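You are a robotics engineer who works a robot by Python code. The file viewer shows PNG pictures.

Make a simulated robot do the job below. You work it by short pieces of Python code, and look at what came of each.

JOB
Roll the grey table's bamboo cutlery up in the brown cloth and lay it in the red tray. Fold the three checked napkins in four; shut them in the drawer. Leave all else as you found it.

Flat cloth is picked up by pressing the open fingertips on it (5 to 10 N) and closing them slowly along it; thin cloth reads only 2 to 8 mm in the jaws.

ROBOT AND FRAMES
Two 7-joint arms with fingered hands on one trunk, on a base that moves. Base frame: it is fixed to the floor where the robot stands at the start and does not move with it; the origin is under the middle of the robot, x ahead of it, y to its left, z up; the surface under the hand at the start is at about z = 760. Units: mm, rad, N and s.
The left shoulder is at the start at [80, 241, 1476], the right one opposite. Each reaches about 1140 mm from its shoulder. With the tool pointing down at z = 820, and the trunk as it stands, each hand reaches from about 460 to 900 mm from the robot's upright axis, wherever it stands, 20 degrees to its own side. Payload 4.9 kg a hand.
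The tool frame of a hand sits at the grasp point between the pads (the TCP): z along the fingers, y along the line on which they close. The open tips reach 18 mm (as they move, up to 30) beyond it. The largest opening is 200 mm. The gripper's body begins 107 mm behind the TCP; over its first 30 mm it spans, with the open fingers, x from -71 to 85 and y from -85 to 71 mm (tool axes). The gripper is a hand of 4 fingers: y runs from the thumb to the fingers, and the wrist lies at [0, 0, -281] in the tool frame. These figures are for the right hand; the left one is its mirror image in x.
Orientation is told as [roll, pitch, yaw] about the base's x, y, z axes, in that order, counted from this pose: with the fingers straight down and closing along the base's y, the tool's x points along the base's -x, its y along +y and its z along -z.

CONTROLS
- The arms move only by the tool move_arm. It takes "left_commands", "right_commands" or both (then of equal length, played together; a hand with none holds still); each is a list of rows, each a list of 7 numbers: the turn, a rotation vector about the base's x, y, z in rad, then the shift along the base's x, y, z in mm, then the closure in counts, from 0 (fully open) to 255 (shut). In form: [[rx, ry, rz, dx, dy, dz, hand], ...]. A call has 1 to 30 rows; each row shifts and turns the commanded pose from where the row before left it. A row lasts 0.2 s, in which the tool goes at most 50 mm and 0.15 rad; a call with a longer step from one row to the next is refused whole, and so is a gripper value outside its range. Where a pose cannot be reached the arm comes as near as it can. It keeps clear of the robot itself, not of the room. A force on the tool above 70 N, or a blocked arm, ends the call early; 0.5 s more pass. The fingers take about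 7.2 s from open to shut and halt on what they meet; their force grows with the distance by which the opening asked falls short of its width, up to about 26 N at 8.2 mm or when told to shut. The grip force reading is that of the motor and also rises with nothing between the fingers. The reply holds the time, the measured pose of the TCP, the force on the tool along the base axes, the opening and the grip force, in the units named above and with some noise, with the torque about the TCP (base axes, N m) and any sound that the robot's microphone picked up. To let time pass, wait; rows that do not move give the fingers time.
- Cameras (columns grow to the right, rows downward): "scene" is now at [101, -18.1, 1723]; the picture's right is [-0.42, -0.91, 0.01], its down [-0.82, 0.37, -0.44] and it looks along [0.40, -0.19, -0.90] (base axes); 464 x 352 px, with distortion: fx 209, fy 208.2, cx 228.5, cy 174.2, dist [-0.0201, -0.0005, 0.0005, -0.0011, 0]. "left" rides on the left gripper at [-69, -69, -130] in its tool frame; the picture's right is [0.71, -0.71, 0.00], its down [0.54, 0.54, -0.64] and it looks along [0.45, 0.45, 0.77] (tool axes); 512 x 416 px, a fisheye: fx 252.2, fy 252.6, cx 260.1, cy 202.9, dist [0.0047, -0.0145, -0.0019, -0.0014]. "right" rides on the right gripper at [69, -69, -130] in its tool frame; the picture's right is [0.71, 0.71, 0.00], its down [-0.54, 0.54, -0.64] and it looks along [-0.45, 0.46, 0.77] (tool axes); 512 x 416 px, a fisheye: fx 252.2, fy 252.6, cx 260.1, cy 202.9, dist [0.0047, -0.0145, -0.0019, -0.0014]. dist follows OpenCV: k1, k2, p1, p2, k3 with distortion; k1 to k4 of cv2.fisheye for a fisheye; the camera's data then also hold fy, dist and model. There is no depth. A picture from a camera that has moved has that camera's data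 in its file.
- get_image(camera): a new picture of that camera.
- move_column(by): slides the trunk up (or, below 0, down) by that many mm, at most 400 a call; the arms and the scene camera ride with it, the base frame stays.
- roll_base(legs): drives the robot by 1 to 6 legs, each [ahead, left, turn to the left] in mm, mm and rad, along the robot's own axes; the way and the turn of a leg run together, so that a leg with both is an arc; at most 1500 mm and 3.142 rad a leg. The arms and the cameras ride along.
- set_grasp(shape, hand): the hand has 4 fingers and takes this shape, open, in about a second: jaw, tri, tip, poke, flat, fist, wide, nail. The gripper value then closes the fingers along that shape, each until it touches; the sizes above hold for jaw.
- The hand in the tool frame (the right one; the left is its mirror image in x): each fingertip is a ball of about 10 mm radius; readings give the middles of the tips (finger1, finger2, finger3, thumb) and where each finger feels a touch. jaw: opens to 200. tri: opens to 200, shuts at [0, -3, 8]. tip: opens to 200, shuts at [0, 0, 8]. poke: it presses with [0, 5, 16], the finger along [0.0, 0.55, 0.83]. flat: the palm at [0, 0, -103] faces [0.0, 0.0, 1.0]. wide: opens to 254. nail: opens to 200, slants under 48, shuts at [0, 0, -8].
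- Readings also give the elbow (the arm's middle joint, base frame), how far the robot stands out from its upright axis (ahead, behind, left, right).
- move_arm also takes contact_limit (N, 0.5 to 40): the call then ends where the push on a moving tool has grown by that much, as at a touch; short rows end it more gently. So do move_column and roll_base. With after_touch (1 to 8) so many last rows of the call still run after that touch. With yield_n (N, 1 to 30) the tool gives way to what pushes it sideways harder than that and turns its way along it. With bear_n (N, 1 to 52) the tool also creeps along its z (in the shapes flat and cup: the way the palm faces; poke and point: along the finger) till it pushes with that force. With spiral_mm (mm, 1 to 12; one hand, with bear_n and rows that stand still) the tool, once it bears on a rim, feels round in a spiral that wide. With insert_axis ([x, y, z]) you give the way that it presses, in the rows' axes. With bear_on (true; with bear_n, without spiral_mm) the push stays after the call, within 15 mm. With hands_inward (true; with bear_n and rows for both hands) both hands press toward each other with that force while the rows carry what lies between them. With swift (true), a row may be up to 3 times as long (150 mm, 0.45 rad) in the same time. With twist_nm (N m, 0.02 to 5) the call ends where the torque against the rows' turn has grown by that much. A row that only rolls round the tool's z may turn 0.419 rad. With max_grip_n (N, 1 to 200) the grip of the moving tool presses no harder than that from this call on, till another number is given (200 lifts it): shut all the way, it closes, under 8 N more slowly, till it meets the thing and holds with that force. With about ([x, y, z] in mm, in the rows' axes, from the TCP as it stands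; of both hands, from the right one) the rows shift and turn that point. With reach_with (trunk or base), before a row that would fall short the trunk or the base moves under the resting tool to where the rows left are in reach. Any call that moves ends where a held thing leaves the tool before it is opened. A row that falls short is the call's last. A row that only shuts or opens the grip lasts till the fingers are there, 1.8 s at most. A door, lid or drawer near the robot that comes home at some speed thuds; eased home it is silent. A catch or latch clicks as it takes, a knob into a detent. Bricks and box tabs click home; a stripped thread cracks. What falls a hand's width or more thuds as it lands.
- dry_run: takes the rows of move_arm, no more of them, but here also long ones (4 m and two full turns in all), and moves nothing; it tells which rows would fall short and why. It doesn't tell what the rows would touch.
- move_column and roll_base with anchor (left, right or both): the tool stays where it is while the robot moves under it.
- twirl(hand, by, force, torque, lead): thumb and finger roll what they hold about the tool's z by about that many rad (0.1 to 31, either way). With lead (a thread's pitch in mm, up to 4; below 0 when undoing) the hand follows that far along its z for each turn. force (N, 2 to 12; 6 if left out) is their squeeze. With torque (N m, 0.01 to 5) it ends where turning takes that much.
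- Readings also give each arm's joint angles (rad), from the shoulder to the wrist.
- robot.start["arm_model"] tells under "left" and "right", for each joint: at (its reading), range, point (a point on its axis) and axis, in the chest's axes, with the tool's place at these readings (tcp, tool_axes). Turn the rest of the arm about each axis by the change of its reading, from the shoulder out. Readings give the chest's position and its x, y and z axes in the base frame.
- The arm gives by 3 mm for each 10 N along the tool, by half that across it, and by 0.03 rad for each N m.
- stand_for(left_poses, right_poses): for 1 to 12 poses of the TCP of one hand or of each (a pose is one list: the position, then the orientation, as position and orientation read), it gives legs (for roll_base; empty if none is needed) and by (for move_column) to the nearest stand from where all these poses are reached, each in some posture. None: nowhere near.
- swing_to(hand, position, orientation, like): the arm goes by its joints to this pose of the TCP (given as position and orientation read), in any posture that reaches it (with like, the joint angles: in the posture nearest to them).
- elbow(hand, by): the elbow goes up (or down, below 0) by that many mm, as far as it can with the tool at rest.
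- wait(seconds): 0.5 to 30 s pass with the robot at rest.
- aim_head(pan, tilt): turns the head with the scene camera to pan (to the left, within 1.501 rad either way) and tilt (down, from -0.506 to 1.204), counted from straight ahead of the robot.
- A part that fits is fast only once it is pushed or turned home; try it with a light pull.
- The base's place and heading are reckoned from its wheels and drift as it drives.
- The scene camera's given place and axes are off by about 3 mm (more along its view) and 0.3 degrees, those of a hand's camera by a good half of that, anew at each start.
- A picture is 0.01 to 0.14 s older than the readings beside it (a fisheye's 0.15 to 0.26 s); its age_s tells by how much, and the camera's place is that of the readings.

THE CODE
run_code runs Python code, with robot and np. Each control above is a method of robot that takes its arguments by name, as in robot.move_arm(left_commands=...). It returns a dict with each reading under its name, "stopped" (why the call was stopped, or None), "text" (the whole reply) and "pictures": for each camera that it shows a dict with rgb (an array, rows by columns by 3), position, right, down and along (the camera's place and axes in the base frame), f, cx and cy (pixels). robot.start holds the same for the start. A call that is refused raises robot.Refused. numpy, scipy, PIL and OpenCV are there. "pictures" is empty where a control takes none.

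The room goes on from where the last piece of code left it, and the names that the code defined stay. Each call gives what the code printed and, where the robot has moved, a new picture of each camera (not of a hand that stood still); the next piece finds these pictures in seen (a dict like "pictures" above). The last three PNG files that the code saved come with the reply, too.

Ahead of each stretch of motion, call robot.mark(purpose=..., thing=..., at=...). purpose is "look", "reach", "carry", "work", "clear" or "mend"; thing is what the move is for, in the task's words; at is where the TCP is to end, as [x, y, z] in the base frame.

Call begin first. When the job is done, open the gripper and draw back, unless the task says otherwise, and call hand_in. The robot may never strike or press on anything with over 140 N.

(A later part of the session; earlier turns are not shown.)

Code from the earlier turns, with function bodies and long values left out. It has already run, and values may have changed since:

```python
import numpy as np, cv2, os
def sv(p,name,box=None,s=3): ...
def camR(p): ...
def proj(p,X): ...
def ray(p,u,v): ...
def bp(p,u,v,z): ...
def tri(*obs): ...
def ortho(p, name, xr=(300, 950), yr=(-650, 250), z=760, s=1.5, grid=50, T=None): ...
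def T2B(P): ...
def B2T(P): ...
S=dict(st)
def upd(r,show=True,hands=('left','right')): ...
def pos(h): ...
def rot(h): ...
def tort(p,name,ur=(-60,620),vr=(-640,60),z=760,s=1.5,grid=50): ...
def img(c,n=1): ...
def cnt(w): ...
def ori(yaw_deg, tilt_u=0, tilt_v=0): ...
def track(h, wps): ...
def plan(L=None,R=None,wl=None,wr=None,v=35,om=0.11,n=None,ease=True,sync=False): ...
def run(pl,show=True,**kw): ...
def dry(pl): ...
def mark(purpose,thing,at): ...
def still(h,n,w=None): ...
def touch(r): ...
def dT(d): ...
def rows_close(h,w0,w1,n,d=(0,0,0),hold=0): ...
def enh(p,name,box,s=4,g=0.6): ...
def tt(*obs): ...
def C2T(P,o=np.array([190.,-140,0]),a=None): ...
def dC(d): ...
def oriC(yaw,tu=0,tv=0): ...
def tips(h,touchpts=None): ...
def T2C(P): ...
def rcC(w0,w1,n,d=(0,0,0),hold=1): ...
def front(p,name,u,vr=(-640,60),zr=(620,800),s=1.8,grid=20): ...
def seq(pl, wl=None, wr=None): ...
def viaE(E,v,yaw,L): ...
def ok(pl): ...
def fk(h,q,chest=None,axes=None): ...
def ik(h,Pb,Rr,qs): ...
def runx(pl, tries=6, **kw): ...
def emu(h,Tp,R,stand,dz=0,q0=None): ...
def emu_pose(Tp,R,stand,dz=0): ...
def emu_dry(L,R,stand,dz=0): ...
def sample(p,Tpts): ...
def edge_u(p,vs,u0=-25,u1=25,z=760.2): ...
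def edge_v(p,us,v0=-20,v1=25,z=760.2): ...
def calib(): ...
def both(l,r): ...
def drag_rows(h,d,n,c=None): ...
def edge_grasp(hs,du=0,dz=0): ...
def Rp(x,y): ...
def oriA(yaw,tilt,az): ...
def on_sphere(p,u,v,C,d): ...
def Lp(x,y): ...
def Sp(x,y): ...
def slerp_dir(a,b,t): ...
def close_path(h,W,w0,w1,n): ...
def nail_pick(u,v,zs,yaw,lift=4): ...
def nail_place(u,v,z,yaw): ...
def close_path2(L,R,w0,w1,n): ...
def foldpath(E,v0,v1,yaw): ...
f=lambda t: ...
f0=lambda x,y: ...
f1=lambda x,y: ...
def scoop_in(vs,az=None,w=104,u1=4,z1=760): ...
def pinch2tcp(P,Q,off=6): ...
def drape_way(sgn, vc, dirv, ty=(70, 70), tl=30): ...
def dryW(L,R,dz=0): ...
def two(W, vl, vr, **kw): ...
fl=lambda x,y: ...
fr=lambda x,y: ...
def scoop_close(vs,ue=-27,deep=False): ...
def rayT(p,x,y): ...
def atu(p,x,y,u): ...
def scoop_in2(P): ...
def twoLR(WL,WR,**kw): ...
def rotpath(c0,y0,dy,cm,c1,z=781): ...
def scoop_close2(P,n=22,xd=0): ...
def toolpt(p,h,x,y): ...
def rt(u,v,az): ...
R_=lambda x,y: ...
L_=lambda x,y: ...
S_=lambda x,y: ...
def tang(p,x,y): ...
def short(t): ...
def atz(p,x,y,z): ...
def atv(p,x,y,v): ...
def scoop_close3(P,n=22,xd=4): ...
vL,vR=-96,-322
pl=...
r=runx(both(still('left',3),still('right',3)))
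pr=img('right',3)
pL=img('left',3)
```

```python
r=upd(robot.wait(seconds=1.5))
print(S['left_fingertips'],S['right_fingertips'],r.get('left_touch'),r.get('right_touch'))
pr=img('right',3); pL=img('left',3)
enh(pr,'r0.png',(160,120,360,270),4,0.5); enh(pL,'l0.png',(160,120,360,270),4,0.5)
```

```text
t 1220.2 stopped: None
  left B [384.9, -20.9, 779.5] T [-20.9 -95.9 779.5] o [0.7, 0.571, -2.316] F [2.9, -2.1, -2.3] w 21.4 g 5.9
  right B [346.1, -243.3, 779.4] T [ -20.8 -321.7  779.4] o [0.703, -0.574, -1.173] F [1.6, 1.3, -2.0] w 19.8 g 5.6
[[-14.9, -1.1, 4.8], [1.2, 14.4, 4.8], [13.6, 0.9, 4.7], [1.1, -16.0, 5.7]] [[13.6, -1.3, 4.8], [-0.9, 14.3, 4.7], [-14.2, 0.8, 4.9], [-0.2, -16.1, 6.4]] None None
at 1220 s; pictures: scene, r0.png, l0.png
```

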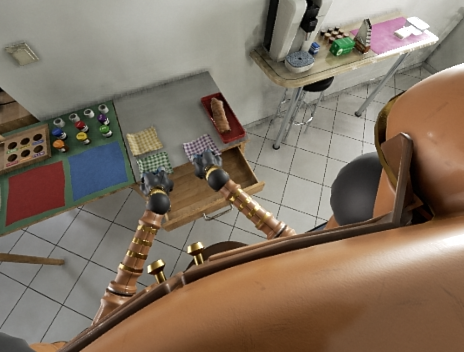

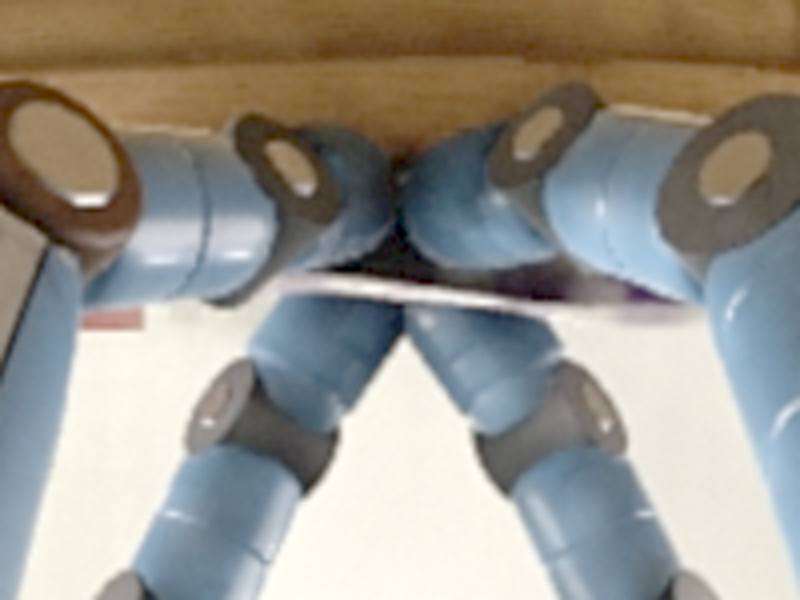

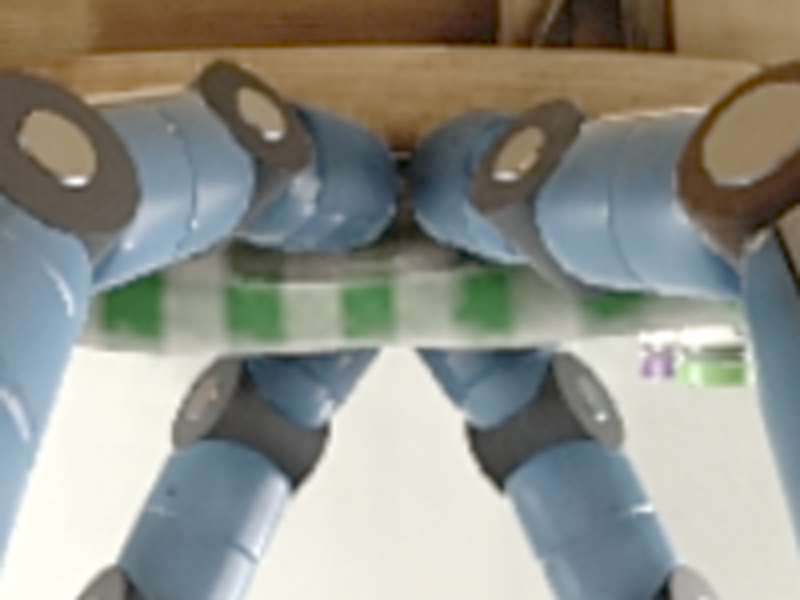

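```python
Lw=[([-28,-96,820],ori(-135,42)),([-45,-100,865],ori(-135,30)),([-68,-125,868],ori(-135,24)),([-72,-150,835],ori(-135,22))]
Rw=[([-28,-322,820],ori(-45,42)),([-45,-326,865],ori(-45,30)),([-68,-375,868],ori(-45,24)),([-72,-423,835],ori(-45,22))]
Lw2=[([-74,-150,790],ori(-135,22)),([-105,-150,735],ori(-135,19)),([-135,-150,676],ori(-135,15))]
Rw2=[([-74,-423,790],ori(-45,22)),([-105,-423,735],ori(-45,19)),([-135,-423,676],ori(-45,15))]
if ok(plan(L=Lw+Lw2,R=Rw+Rw2,v=20,sync=True)):
    mark('carry','green and purple napkins',[-72,-423,835])
    r=runx(plan(L=Lw,R=Rw,v=14,om=0.07,sync=True))
    pr=img('right',3); pL=img('left',3); ps=img('scene',3)
    enh(pr,'r0.png',(0,0,512,416),2,0.6); enh(pL,'l0.png',(0,0,512,416),2,0.6); enh(ps,'s0.png',(110,100,280,240),5,0.8)
```

```text
dry: 21 every row is in reach
left fingertips at the last pose, as now bent (base frame): [[252.0, -62.0, 669.0], [272.0, -66.0, 674.0], [276.0, -47.0, 674.0], [256.0, -42.0, 668.0]]
right fingertips at the last pose, as now bent (base frame): [[209.0, -314.0, 669.0], [229.0, -316.0, 674.0], [225.0, -335.0, 674.0], [205.0, -333.0, 668.0]]
t 1223.9 stopped: None
  left B [325.1, -65.3, 835.1] T [ -72.2 -150.   835.1] o [0.277, 0.271, -2.492] F [1.7, 0.2, 0.3] w 18.2 g 5.5
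  right B [278.3, -334.0, 834.9] T [ -72.  -422.7  834.9] o [0.276, -0.272, -0.995] F [0.7, -0.3, -0.8] w 14.9 g 5.8
at 1227 s; pictures: scene, right, left, r0.png, l0.png, s0.png
```

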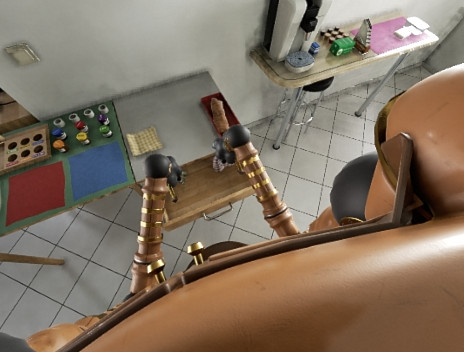

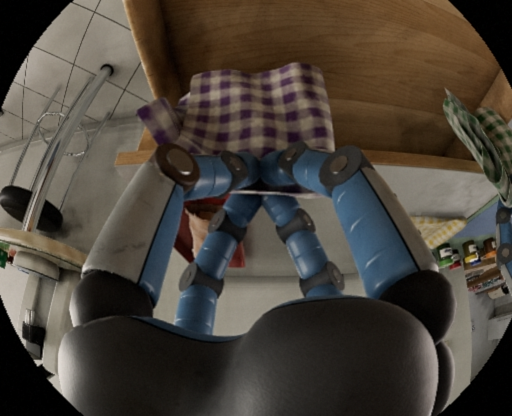

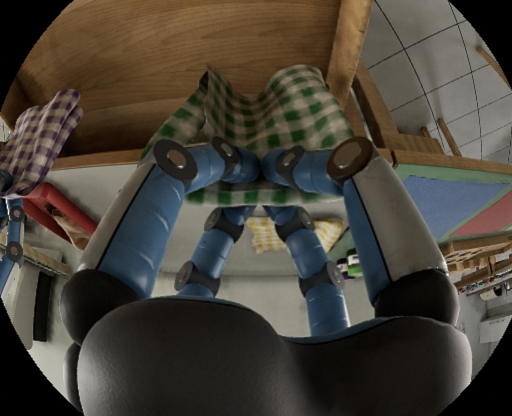

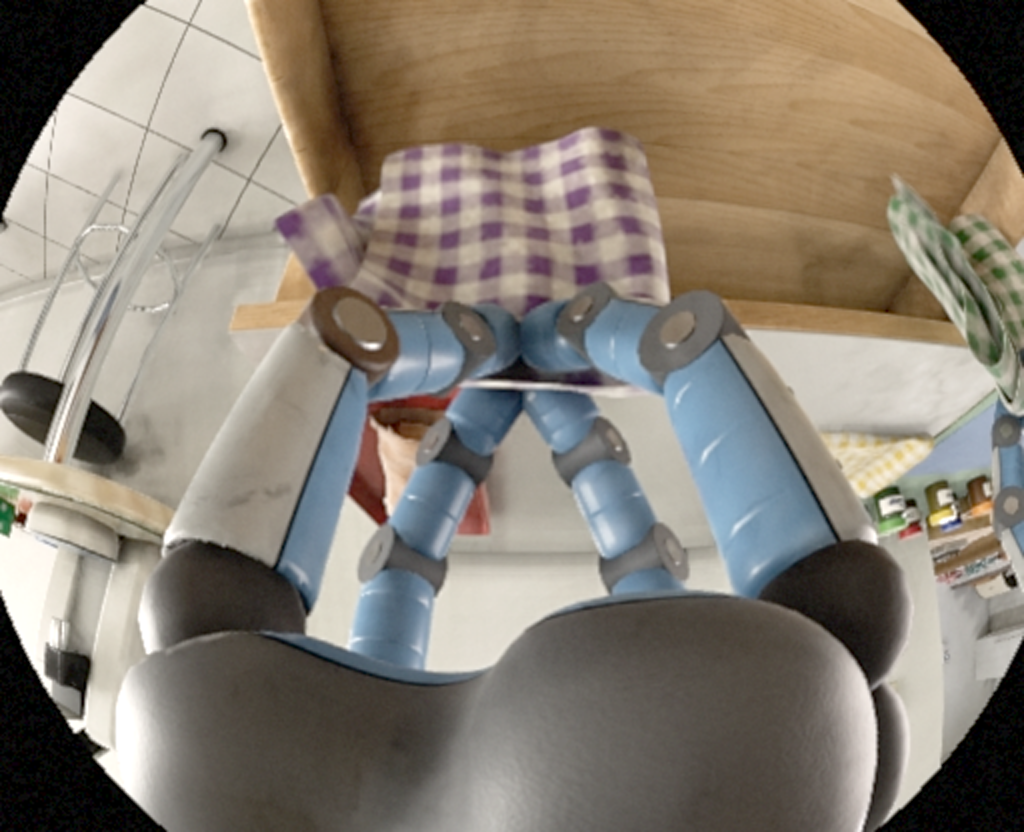

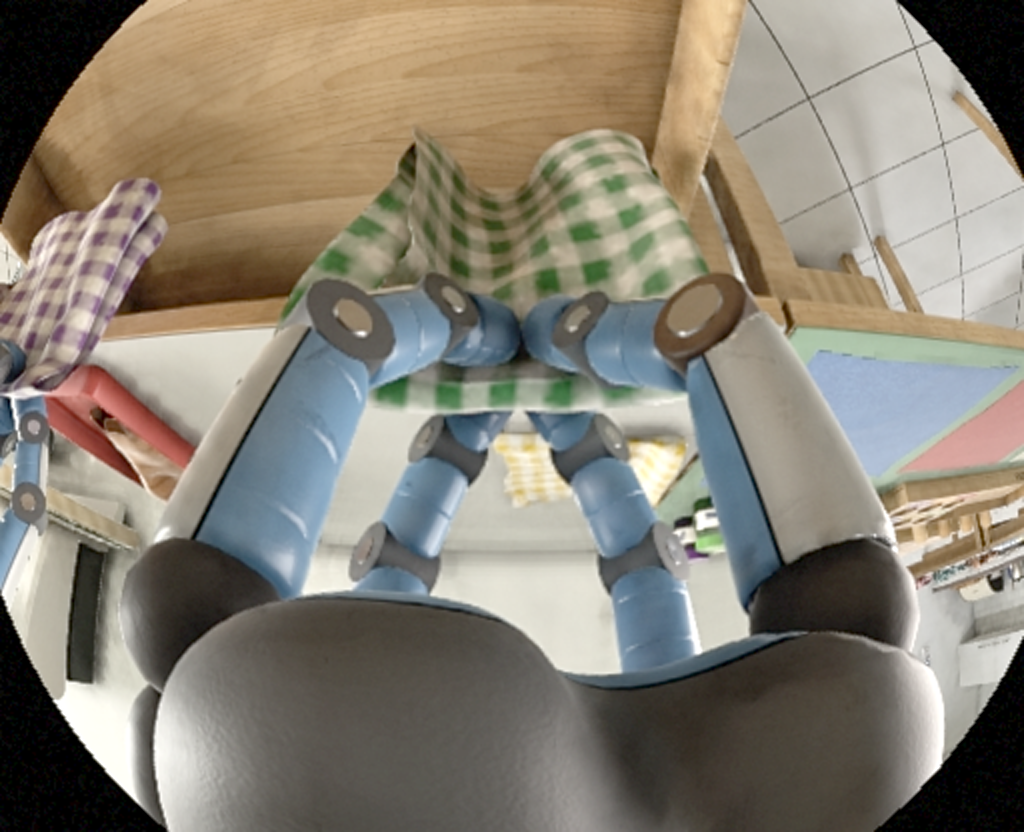

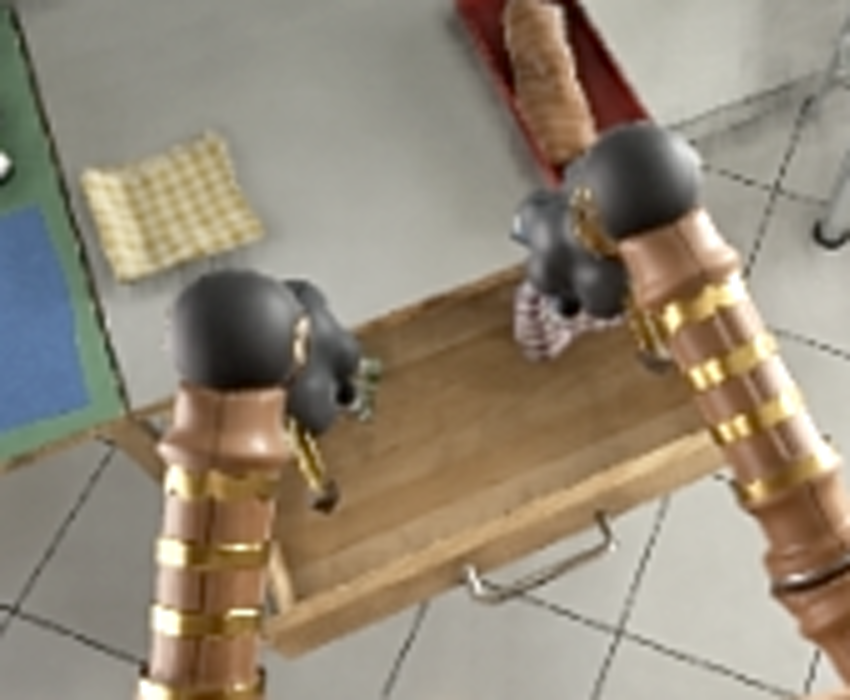

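```python
print('green corner',tt((pL,207.5,64),(pr,446,88)))
print('green left lobe',tt((pL,295,66),(pr,485,108)))
print('purple left lobe',tt((pr,298,64),(pL,68,90)))
for x,y in ((192,78),(225,72),(252,77),(298,64),(322,75),(138,112)): print('P',atz(pr,x,y,705))
for x,y in ((207,64),(248,95),(295,66),(322,75)): print('G',atz(pL,x,y,705))
print('rim R',atz(pr,125,2,702),atz(pr,155,95,702),'rim L',atz(pL,342,5,702),atz(pL,327,80,702))
```

```text
green corner (array([ -80.9, -201.9,  693.8]), array([0.2, 0.2]))
green left lobe (array([ -74.9, -115.3,  695.7]), array([2.4, 2.4]))
purple left lobe (array([ -79.1, -386.2,  691.7]), array([0.9, 0.9]))
P [ -71.5 -491.4  705. ]
P [ -76.1 -457.6  705. ]
P [ -69.3 -431.7  705. ]
P [ -85.8 -388.3  705. ]
P [ -74.9 -363.3  705. ]
P [ -32.7 -566.3  705. ]
G [ -87.2 -199.8  705. ]
G [ -46.5 -162.5  705. ]
G [ -83.3 -116.9  705. ]
G [-74.6 -89.2 705. ]
rim R [-165.9 -538.8  702. ] [ -52.2 -538.5  702. ] rim L [-150.7  -82.   702. ] [-67.  -82.2 702. ]
at 1227 s; pictures: none, as the robot has not moved
```

```python
vL,vR=-147,-424
PW=[(-42,822,24),(-27,806,25),(-28,795,25),(-45,783,24),(-74,762,21),(-112,722,15),(-139,690,11),(-148,676,9)]
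Lw=[([u,vL,z],ori(-135,t)) for u,z,t in PW]; Rw=[([u,vR,z],ori(-45,t)) for u,z,t in PW]
pl=plan(L=Lw,R=Rw,v=10,om=0.06,sync=True)
if ok(pl):
    mark('carry','green and purple napkins',[-148,vR,676])
    r=runx(pl)
    pr=img('right',3); pL=img('left',3); ps=img('scene',3)
    enh(pr,'r0.png',(0,0,512,416),2,0.6); enh(pL,'l0.png',(0,0,512,416),2,0.6); enh(ps,'s0.png',(110,100,280,240),5,0.8)
```

```text
dry: 26 every row is in reach
left fingertips at the last pose, as now bent (base frame): [[240.0, -57.0, 669.0], [260.0, -60.0, 672.0], [263.0, -43.0, 673.0], [243.0, -37.0, 669.0]]
right fingertips at the last pose, as now bent (base frame): [[195.0, -313.0, 669.0], [215.0, -316.0, 672.0], [212.0, -333.0, 672.0], [193.0, -331.0, 668.0]]
t 1232.2 stopped: None
  left B [251.1, -50.0, 676.5] T [-147.7 -147.6  676.5] o [0.115, 0.112, -2.52] F [1.5, -3.5, -1.2] w 18.2 g 5.4
  right B [202.7, -322.3, 676.7] T [-148.5 -424.2  676.7] o [0.113, -0.105, -0.967] F [2.0, -1.7, 0.5] w 14.9 g 5.1
at 1232 s; pictures: scene, right, left, r0.png, l0.png, s0.png
```

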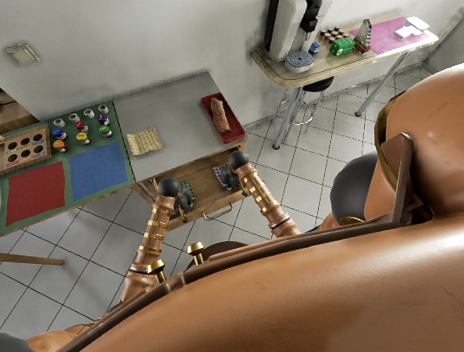

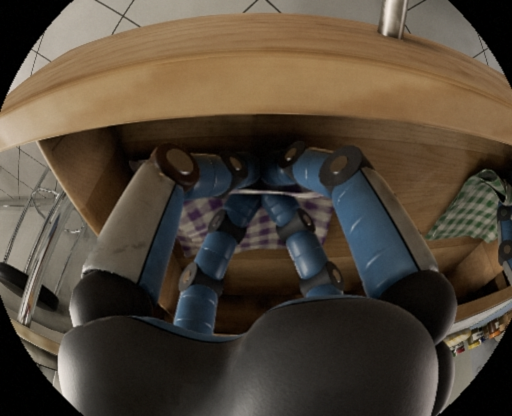

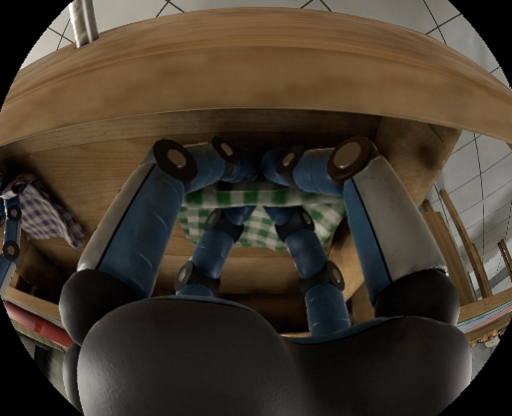

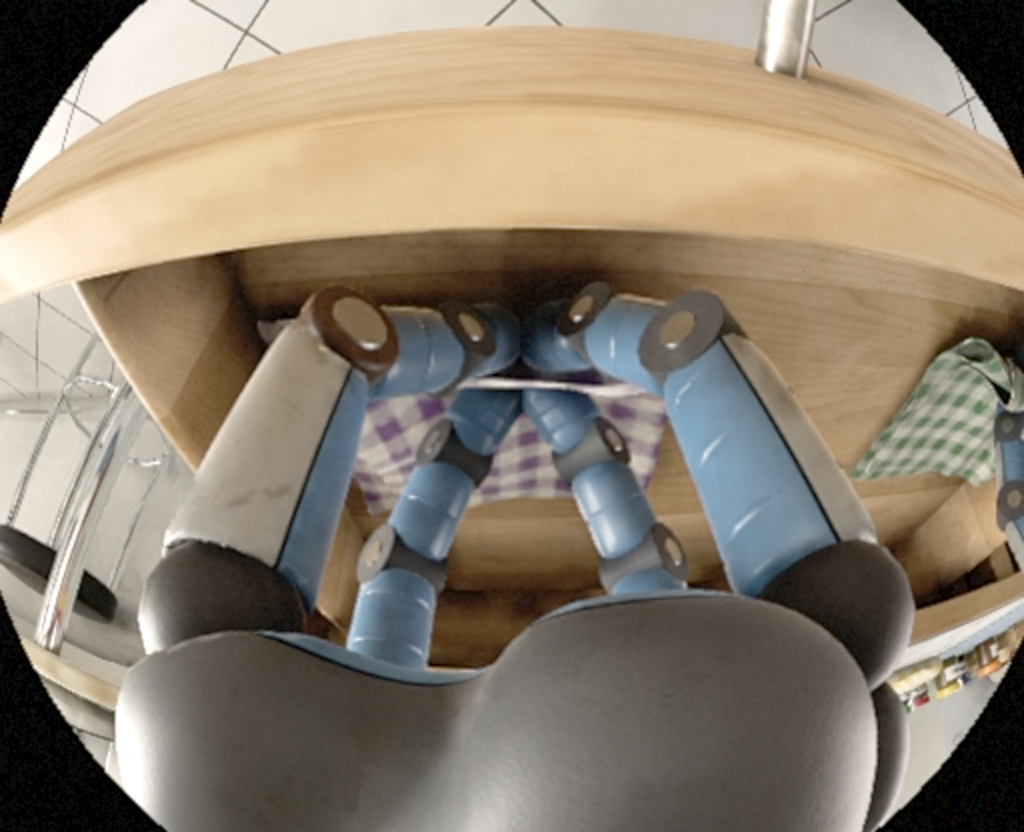

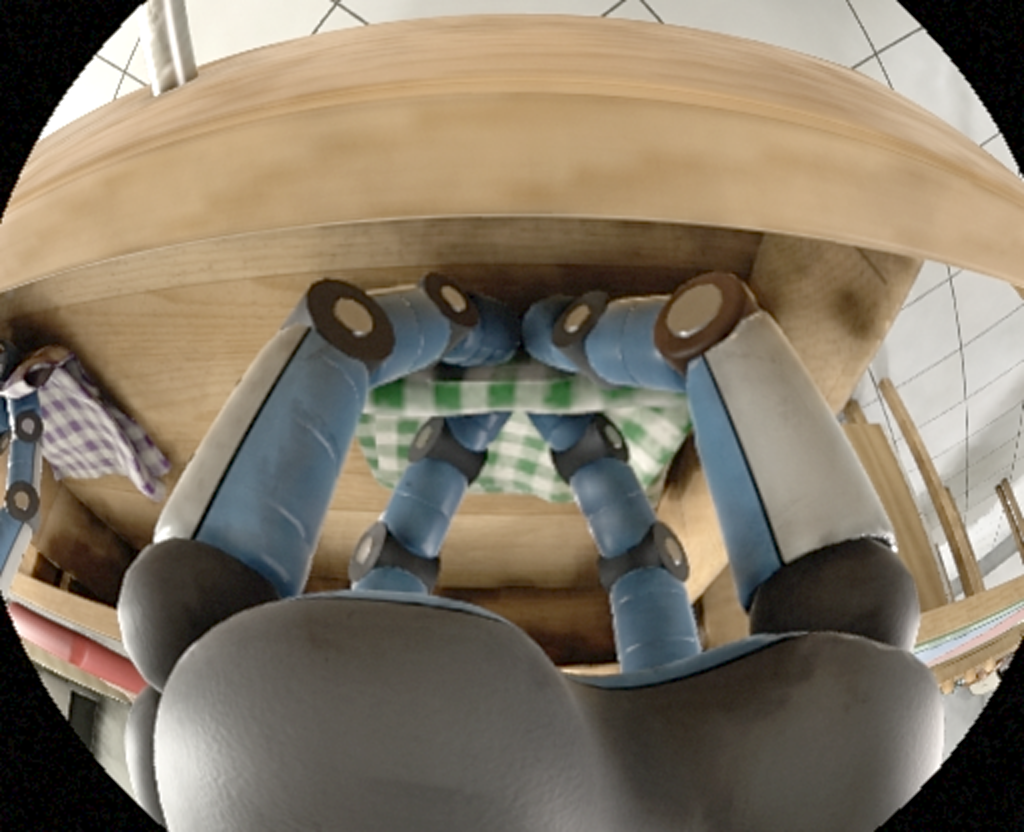

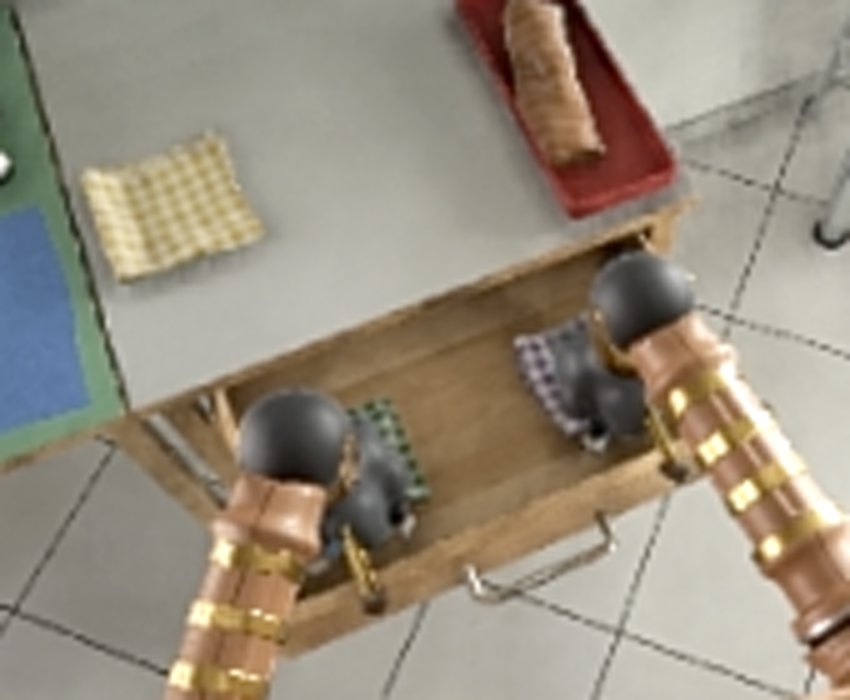

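```python
print(B2T(pL['position']))
for y in (7,46,107,133): print(y,atz(pL,260,y,738),atz(pL,260,y,700),atz(pL,260,y,648))
print('corner',atz(pL,378,130,648),atz(pL,383,117,648))
print('far edges',atz(pL,260,246,655),atz(pr,260,249,655))
enh(pL,'l0.png',(280,80,480,230),4,0.5); enh(pr,'r0.png',(20,90,220,240),4,0.5)
```

```text
[-264.3027545  -147.80292272  788.7       ]
7 [-260.2 -147.9  738. ] [-257.1 -147.9  700. ] [-252.8 -148.   648. ]
46 [-252.  -147.8  738. ] [-242.8 -147.9  700. ] [-230.2 -147.9  648. ]
107 [-237.9 -147.8  738. ] [-218.2 -147.8  700. ] [-191.1 -147.9  648. ]
133 [-230.9 -147.8  738. ] [-205.9 -147.8  700. ] [-171.6 -147.8  648. ]
corner [-178.6  -66.1  648. ] [-189.4  -65.4  648. ]
far edges [ -41.7 -147.6  655. ] [ -37.8 -424.7  655. ]
at 1232 s; pictures: l0.png, r0.png
```

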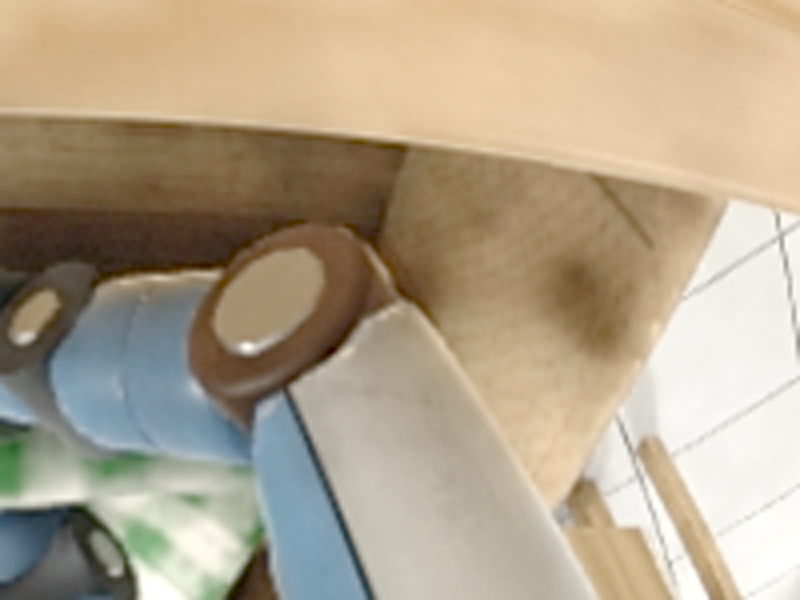

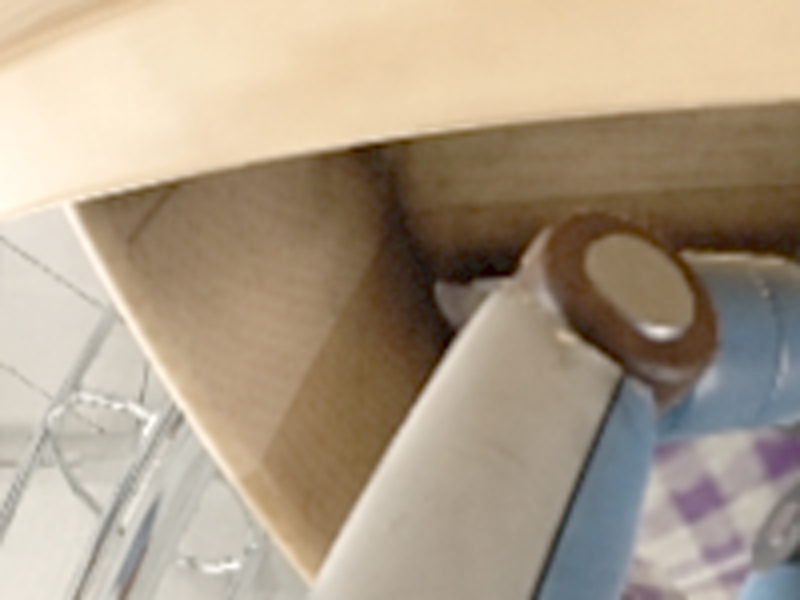

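```python
mark('carry','green and purple napkins',[-158,vR,673])
r=runx(plan(L=[([-158,vL,673],ori(-135,3))],R=[([-158,vR,673],ori(-45,3))],v=5,om=0.05,sync=True,ease=False))
mark('clear','green and purple napkins',[-163,vR,745])
r=runx(both(rows_close('left',14,52,7,d=(-2,0,7),hold=1),rows_close('right',14,52,7,d=(-2,0,7),hold=1)))
r=runx(plan(L=[([-162,vL,705],ori(-135,4)),([-165,vL,745],ori(-135,6))],R=[([-162,vR,705],ori(-45,4)),([-165,vR,745],ori(-45,6))],v=10,sync=True))
pr=img('right',3); pL=img('left',3); ps=img('scene',3)
enh(pr,'r0.png',(0,0,512,416),2,0.6); enh(pL,'l0.png',(0,0,512,416),2,0.6); enh(ps,'s0.png',(110,100,280,240),5,0.8)
```

```text
t 1233.2 stopped: None
  left B [240.5, -48.0, 672.6] T [-158.5 -147.5  672.6] o [0.037, 0.031, -2.527] F [3.3, -0.9, -1.1] w 18.2 g 5.7
  right B [193.8, -320.5, 673.0] T [-157.6 -424.   673. ] o [0.035, -0.037, -0.96] F [2.3, -0.3, -1.4] w 14.9 g 5.2
t 1234.9 stopped: None
  left B [239.0, -47.2, 679.9] T [-160.1 -147.   679.9] o [0.037, 0.031, -2.527] F [3.1, -1.7, -2.2] w 51.8 g 0.0
  right B [191.5, -320.8, 679.3] T [-159.8 -424.6  679.3] o [0.035, -0.037, -0.96] F [1.8, -0.4, -2.1] w 52.1 g 0.1
t 1237.2 stopped: None
  left B [234.1, -46.4, 745.4] T [-165.1 -147.   745.4] o [0.07, 0.079, -2.532] F [1.2, -1.9, -2.1] w 52.1 g 0.1
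  right B [186.9, -319.1, 746.0] T [-164.6 -423.8  746. ] o [0.072, -0.077, -0.963] F [3.3, -1.5, -0.7] w 52.1 g 0.1
at 1237 s; pictures: scene, right, left, r0.png, l0.png, s0.png
```

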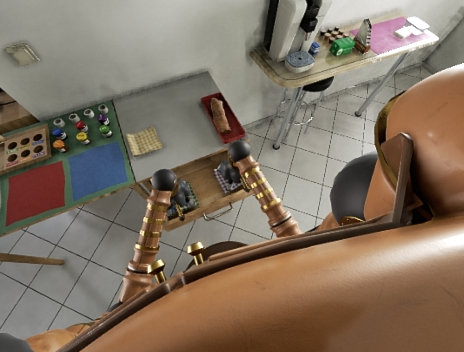

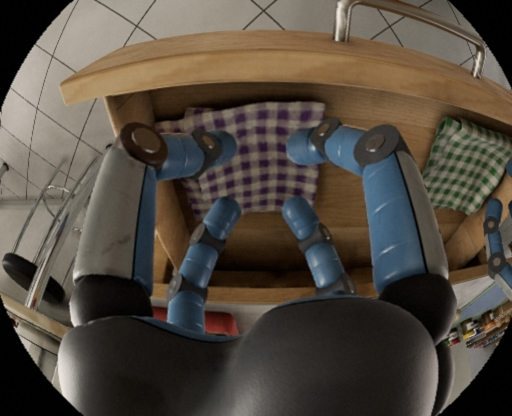

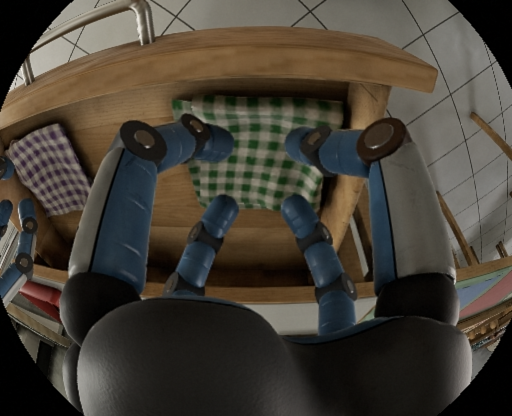

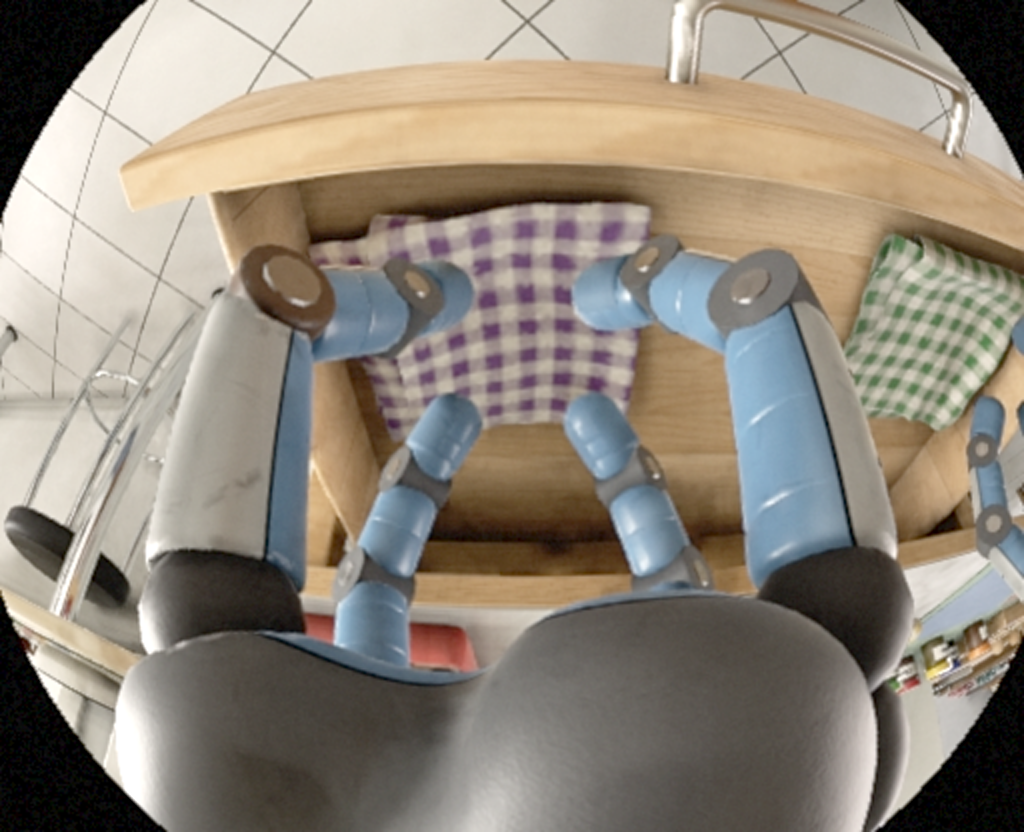

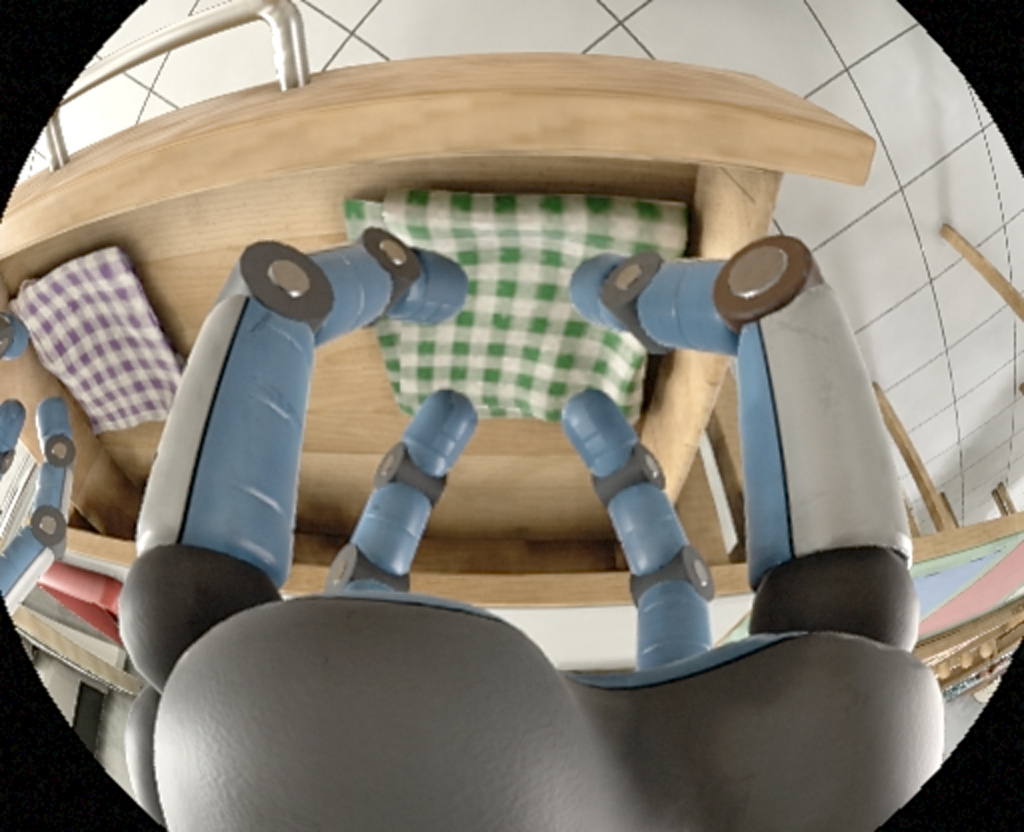

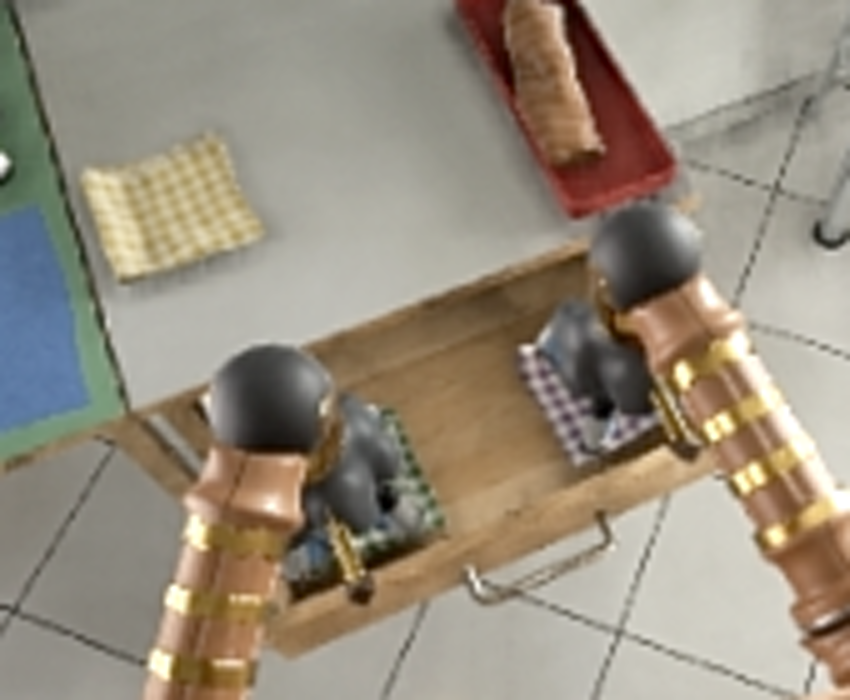

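```python
ps=img('scene',5)
tort(ps,'s1.png',(60,330),(-230,40),z=770,s=3,grid=50)
tort(pL,'l1.png',(-260,20),(-400,-30),z=660,s=2.5,grid=50)
tort(pr,'r1.png',(-260,20),(-560,-190),z=660,s=2.5,grid=50)
```

```text
at 1237 s; pictures: s1.png, l1.png, r1.png
```

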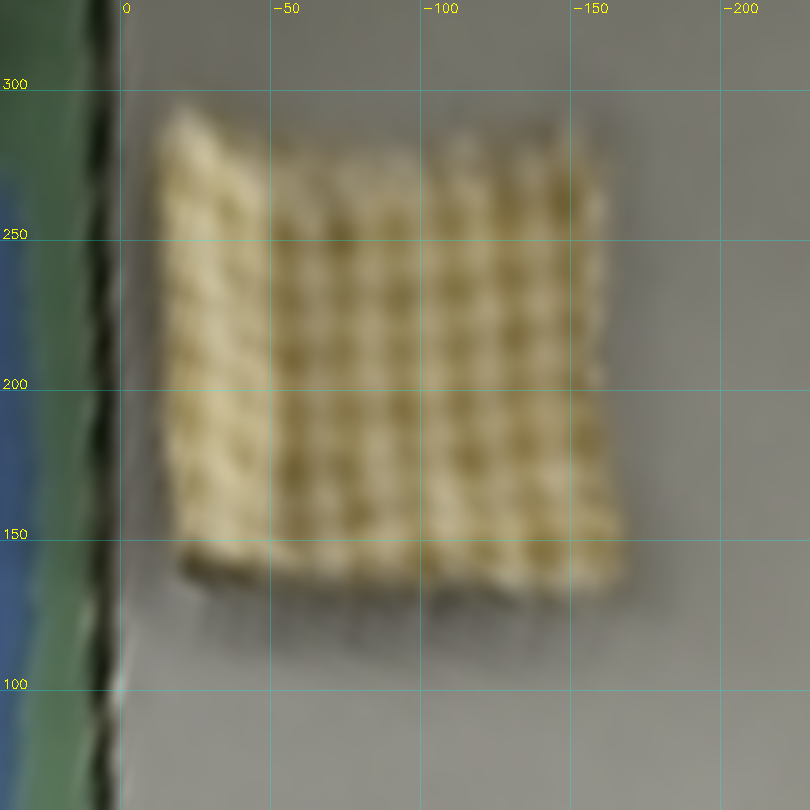

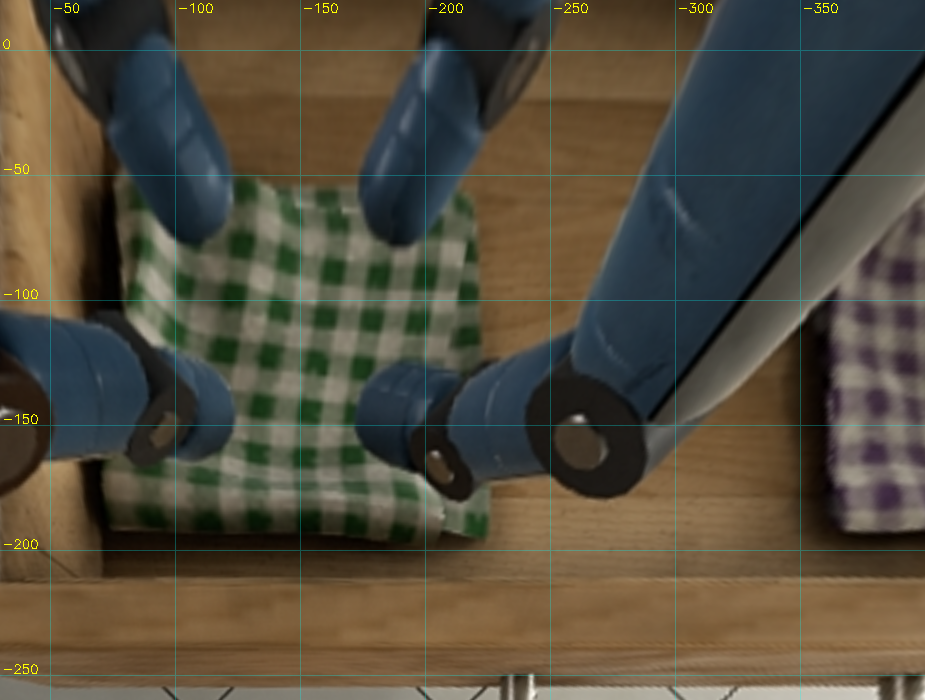

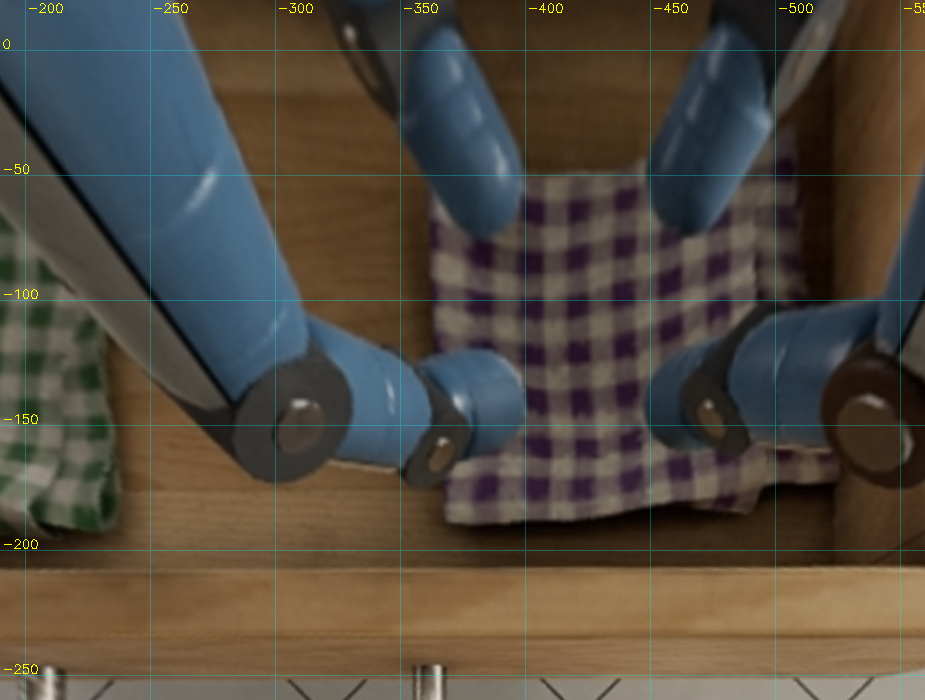

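```python
Lw=[([-160,-145,795],ori(-135,6)),([-90,-135,840],ori(-135,5)),([100,-110,850],ori(-135,2)),([190,-101,835],ori(-135,0)),([200,-100,812],ori(-135,0))]
Rw=[([-168,-426,790],ori(-45,8)),([-225,-434,812],ori(-45,16)),([-290,-440,795],ori(-45,28)),([-305,-440,755],ori(-45,40)),([-296,-440,706],ori(-45,50))]
pl=plan(L=Lw,R=Rw,wl=84,wr=6,v=25,om=0.08,sync=True)
for row in pl['left_commands'][:3]: row[6]=cnt(52)
if ok(pl):
    mark('reach','yellow napkin',[200,-100,812])
    r=run(pl)
    pL=img('left',3); ps=img('scene',5)
    enh(pL,'l0.png',(0,0,512,416),2,0.7)
    tort(pL,'l1.png',(60,330),(-230,40),z=772,s=3,grid=50)
    tort(ps,'s1.png',(-270,30),(-560,-30),z=660,s=1.8,grid=50)
```

```text
dry: 21 every row is in reach
left fingertips at the last pose, as now bent (base frame): [[572.0, -84.0, 804.0], [623.0, -92.0, 804.0], [631.0, -42.0, 804.0], [582.0, -34.0, 804.0]]
right fingertips at the last pose, as now bent (base frame): [[49.0, -287.0, 682.0], [80.0, -292.0, 720.0], [72.0, -341.0, 720.0], [40.0, -336.0, 681.0]]
t 1241.8 stopped: None
  left B [602.3, -63.2, 811.5] T [ 200.5 -100.2  811.5] o [0.002, 0.004, -2.532] F [1.1, -1.3, -1.0] w 84.5 g 0.1
  right B [54.0, -311.9, 706.2] T [-296.8 -439.5  706.2] o [0.7, -0.572, -1.169] F [2.0, -1.4, -1.1] w 8.9 g 2.7
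at 1242 s; pictures: scene, right, left, l0.png, l1.png, s1.png
```

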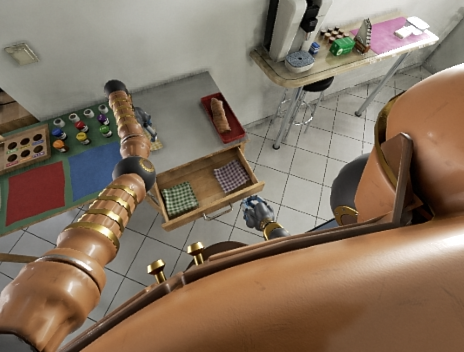

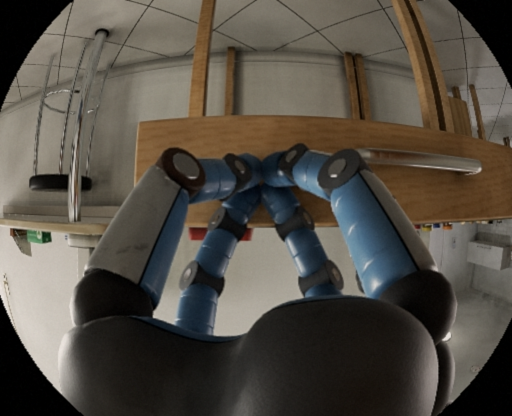

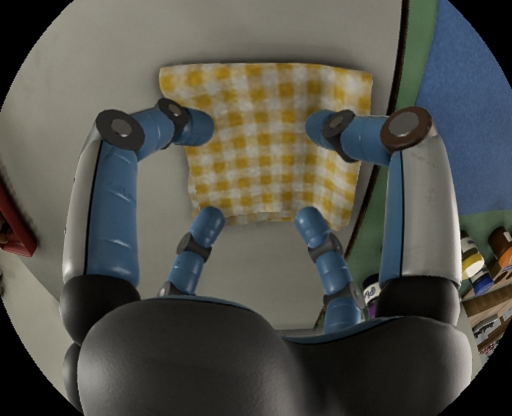

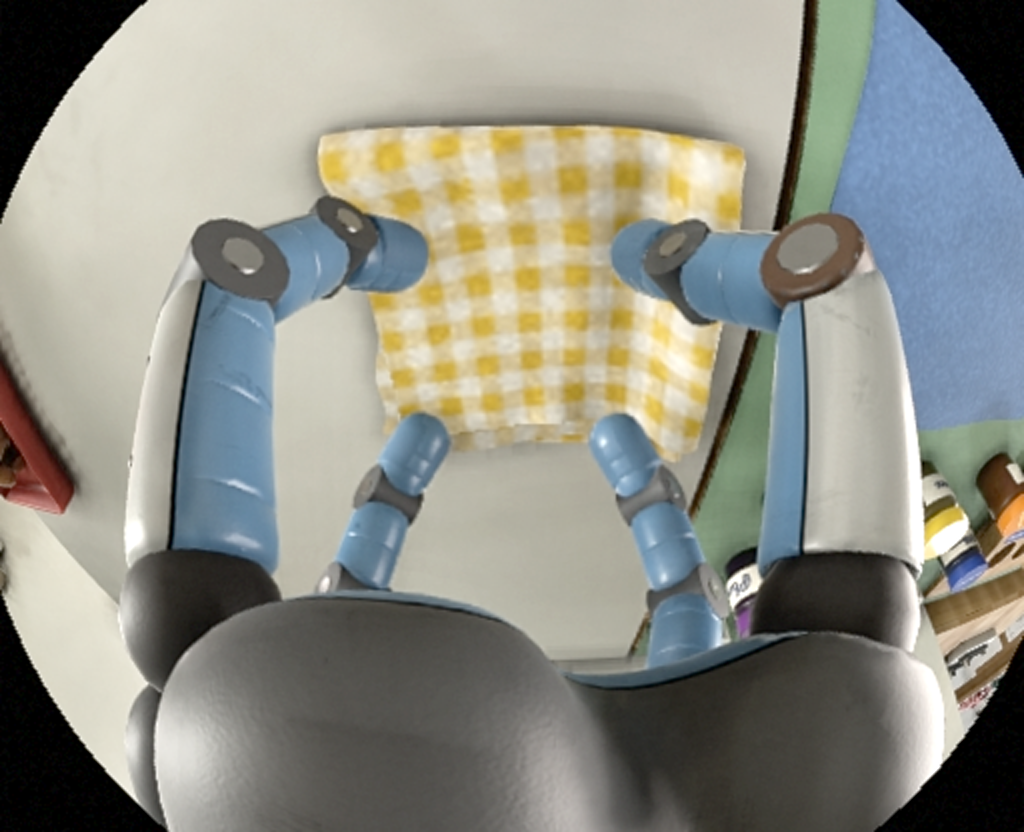

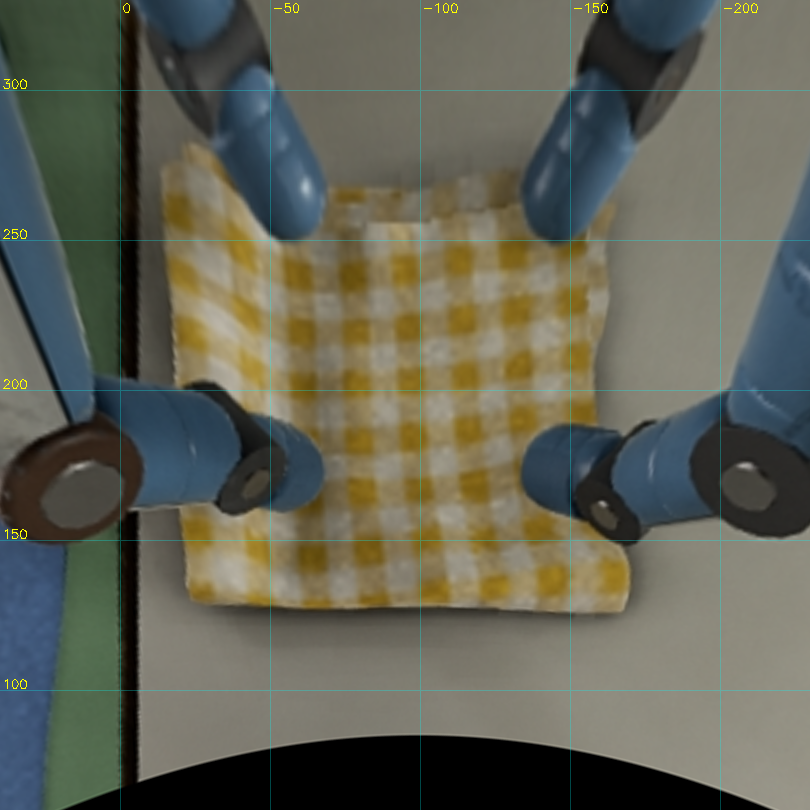

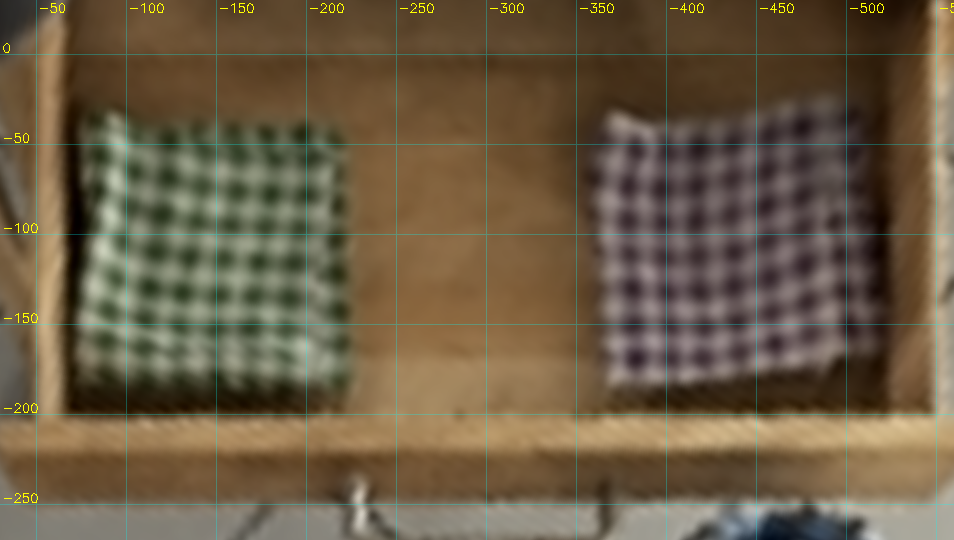

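```python
mark('reach','yellow napkin',[203,-101,782])
r=run(plan(L=[([203,-101,789],ori(-135,0))],v=9,ease=False),show=False)
rows=drag_rows('left',(0,0,-5),1)+still('left',4)['left_commands']
mark('work','yellow napkin',[39,-125,781])
n=14; w=np.ones(n); w[0]=w[-1]=0.4; w[1]=w[-2]=0.75; w/=w.sum()
for x in w: rows+=drag_rows('left',np.array([-164,-24,0])*x,1)
r=runx({'left_commands':rows},bear_n=5)
pL=img('left',3); ps=img('scene',5)
enh(pL,'l0.png',(0,0,512,416),2,0.7)
tort(pL,'l1.png',(-80,170),(-250,20),z=768,s=3,grid=50)
```

```text
t 1247.1 stopped: None
  left B [439.4, -60.8, 781.1] T [  39.7 -125.9  781.1] o [0.0, -0.005, -2.526] F [2.6, -1.9, 6.7] w 85.1 g 0.0
at 1247 s; pictures: scene, left, l0.png, l1.png
```

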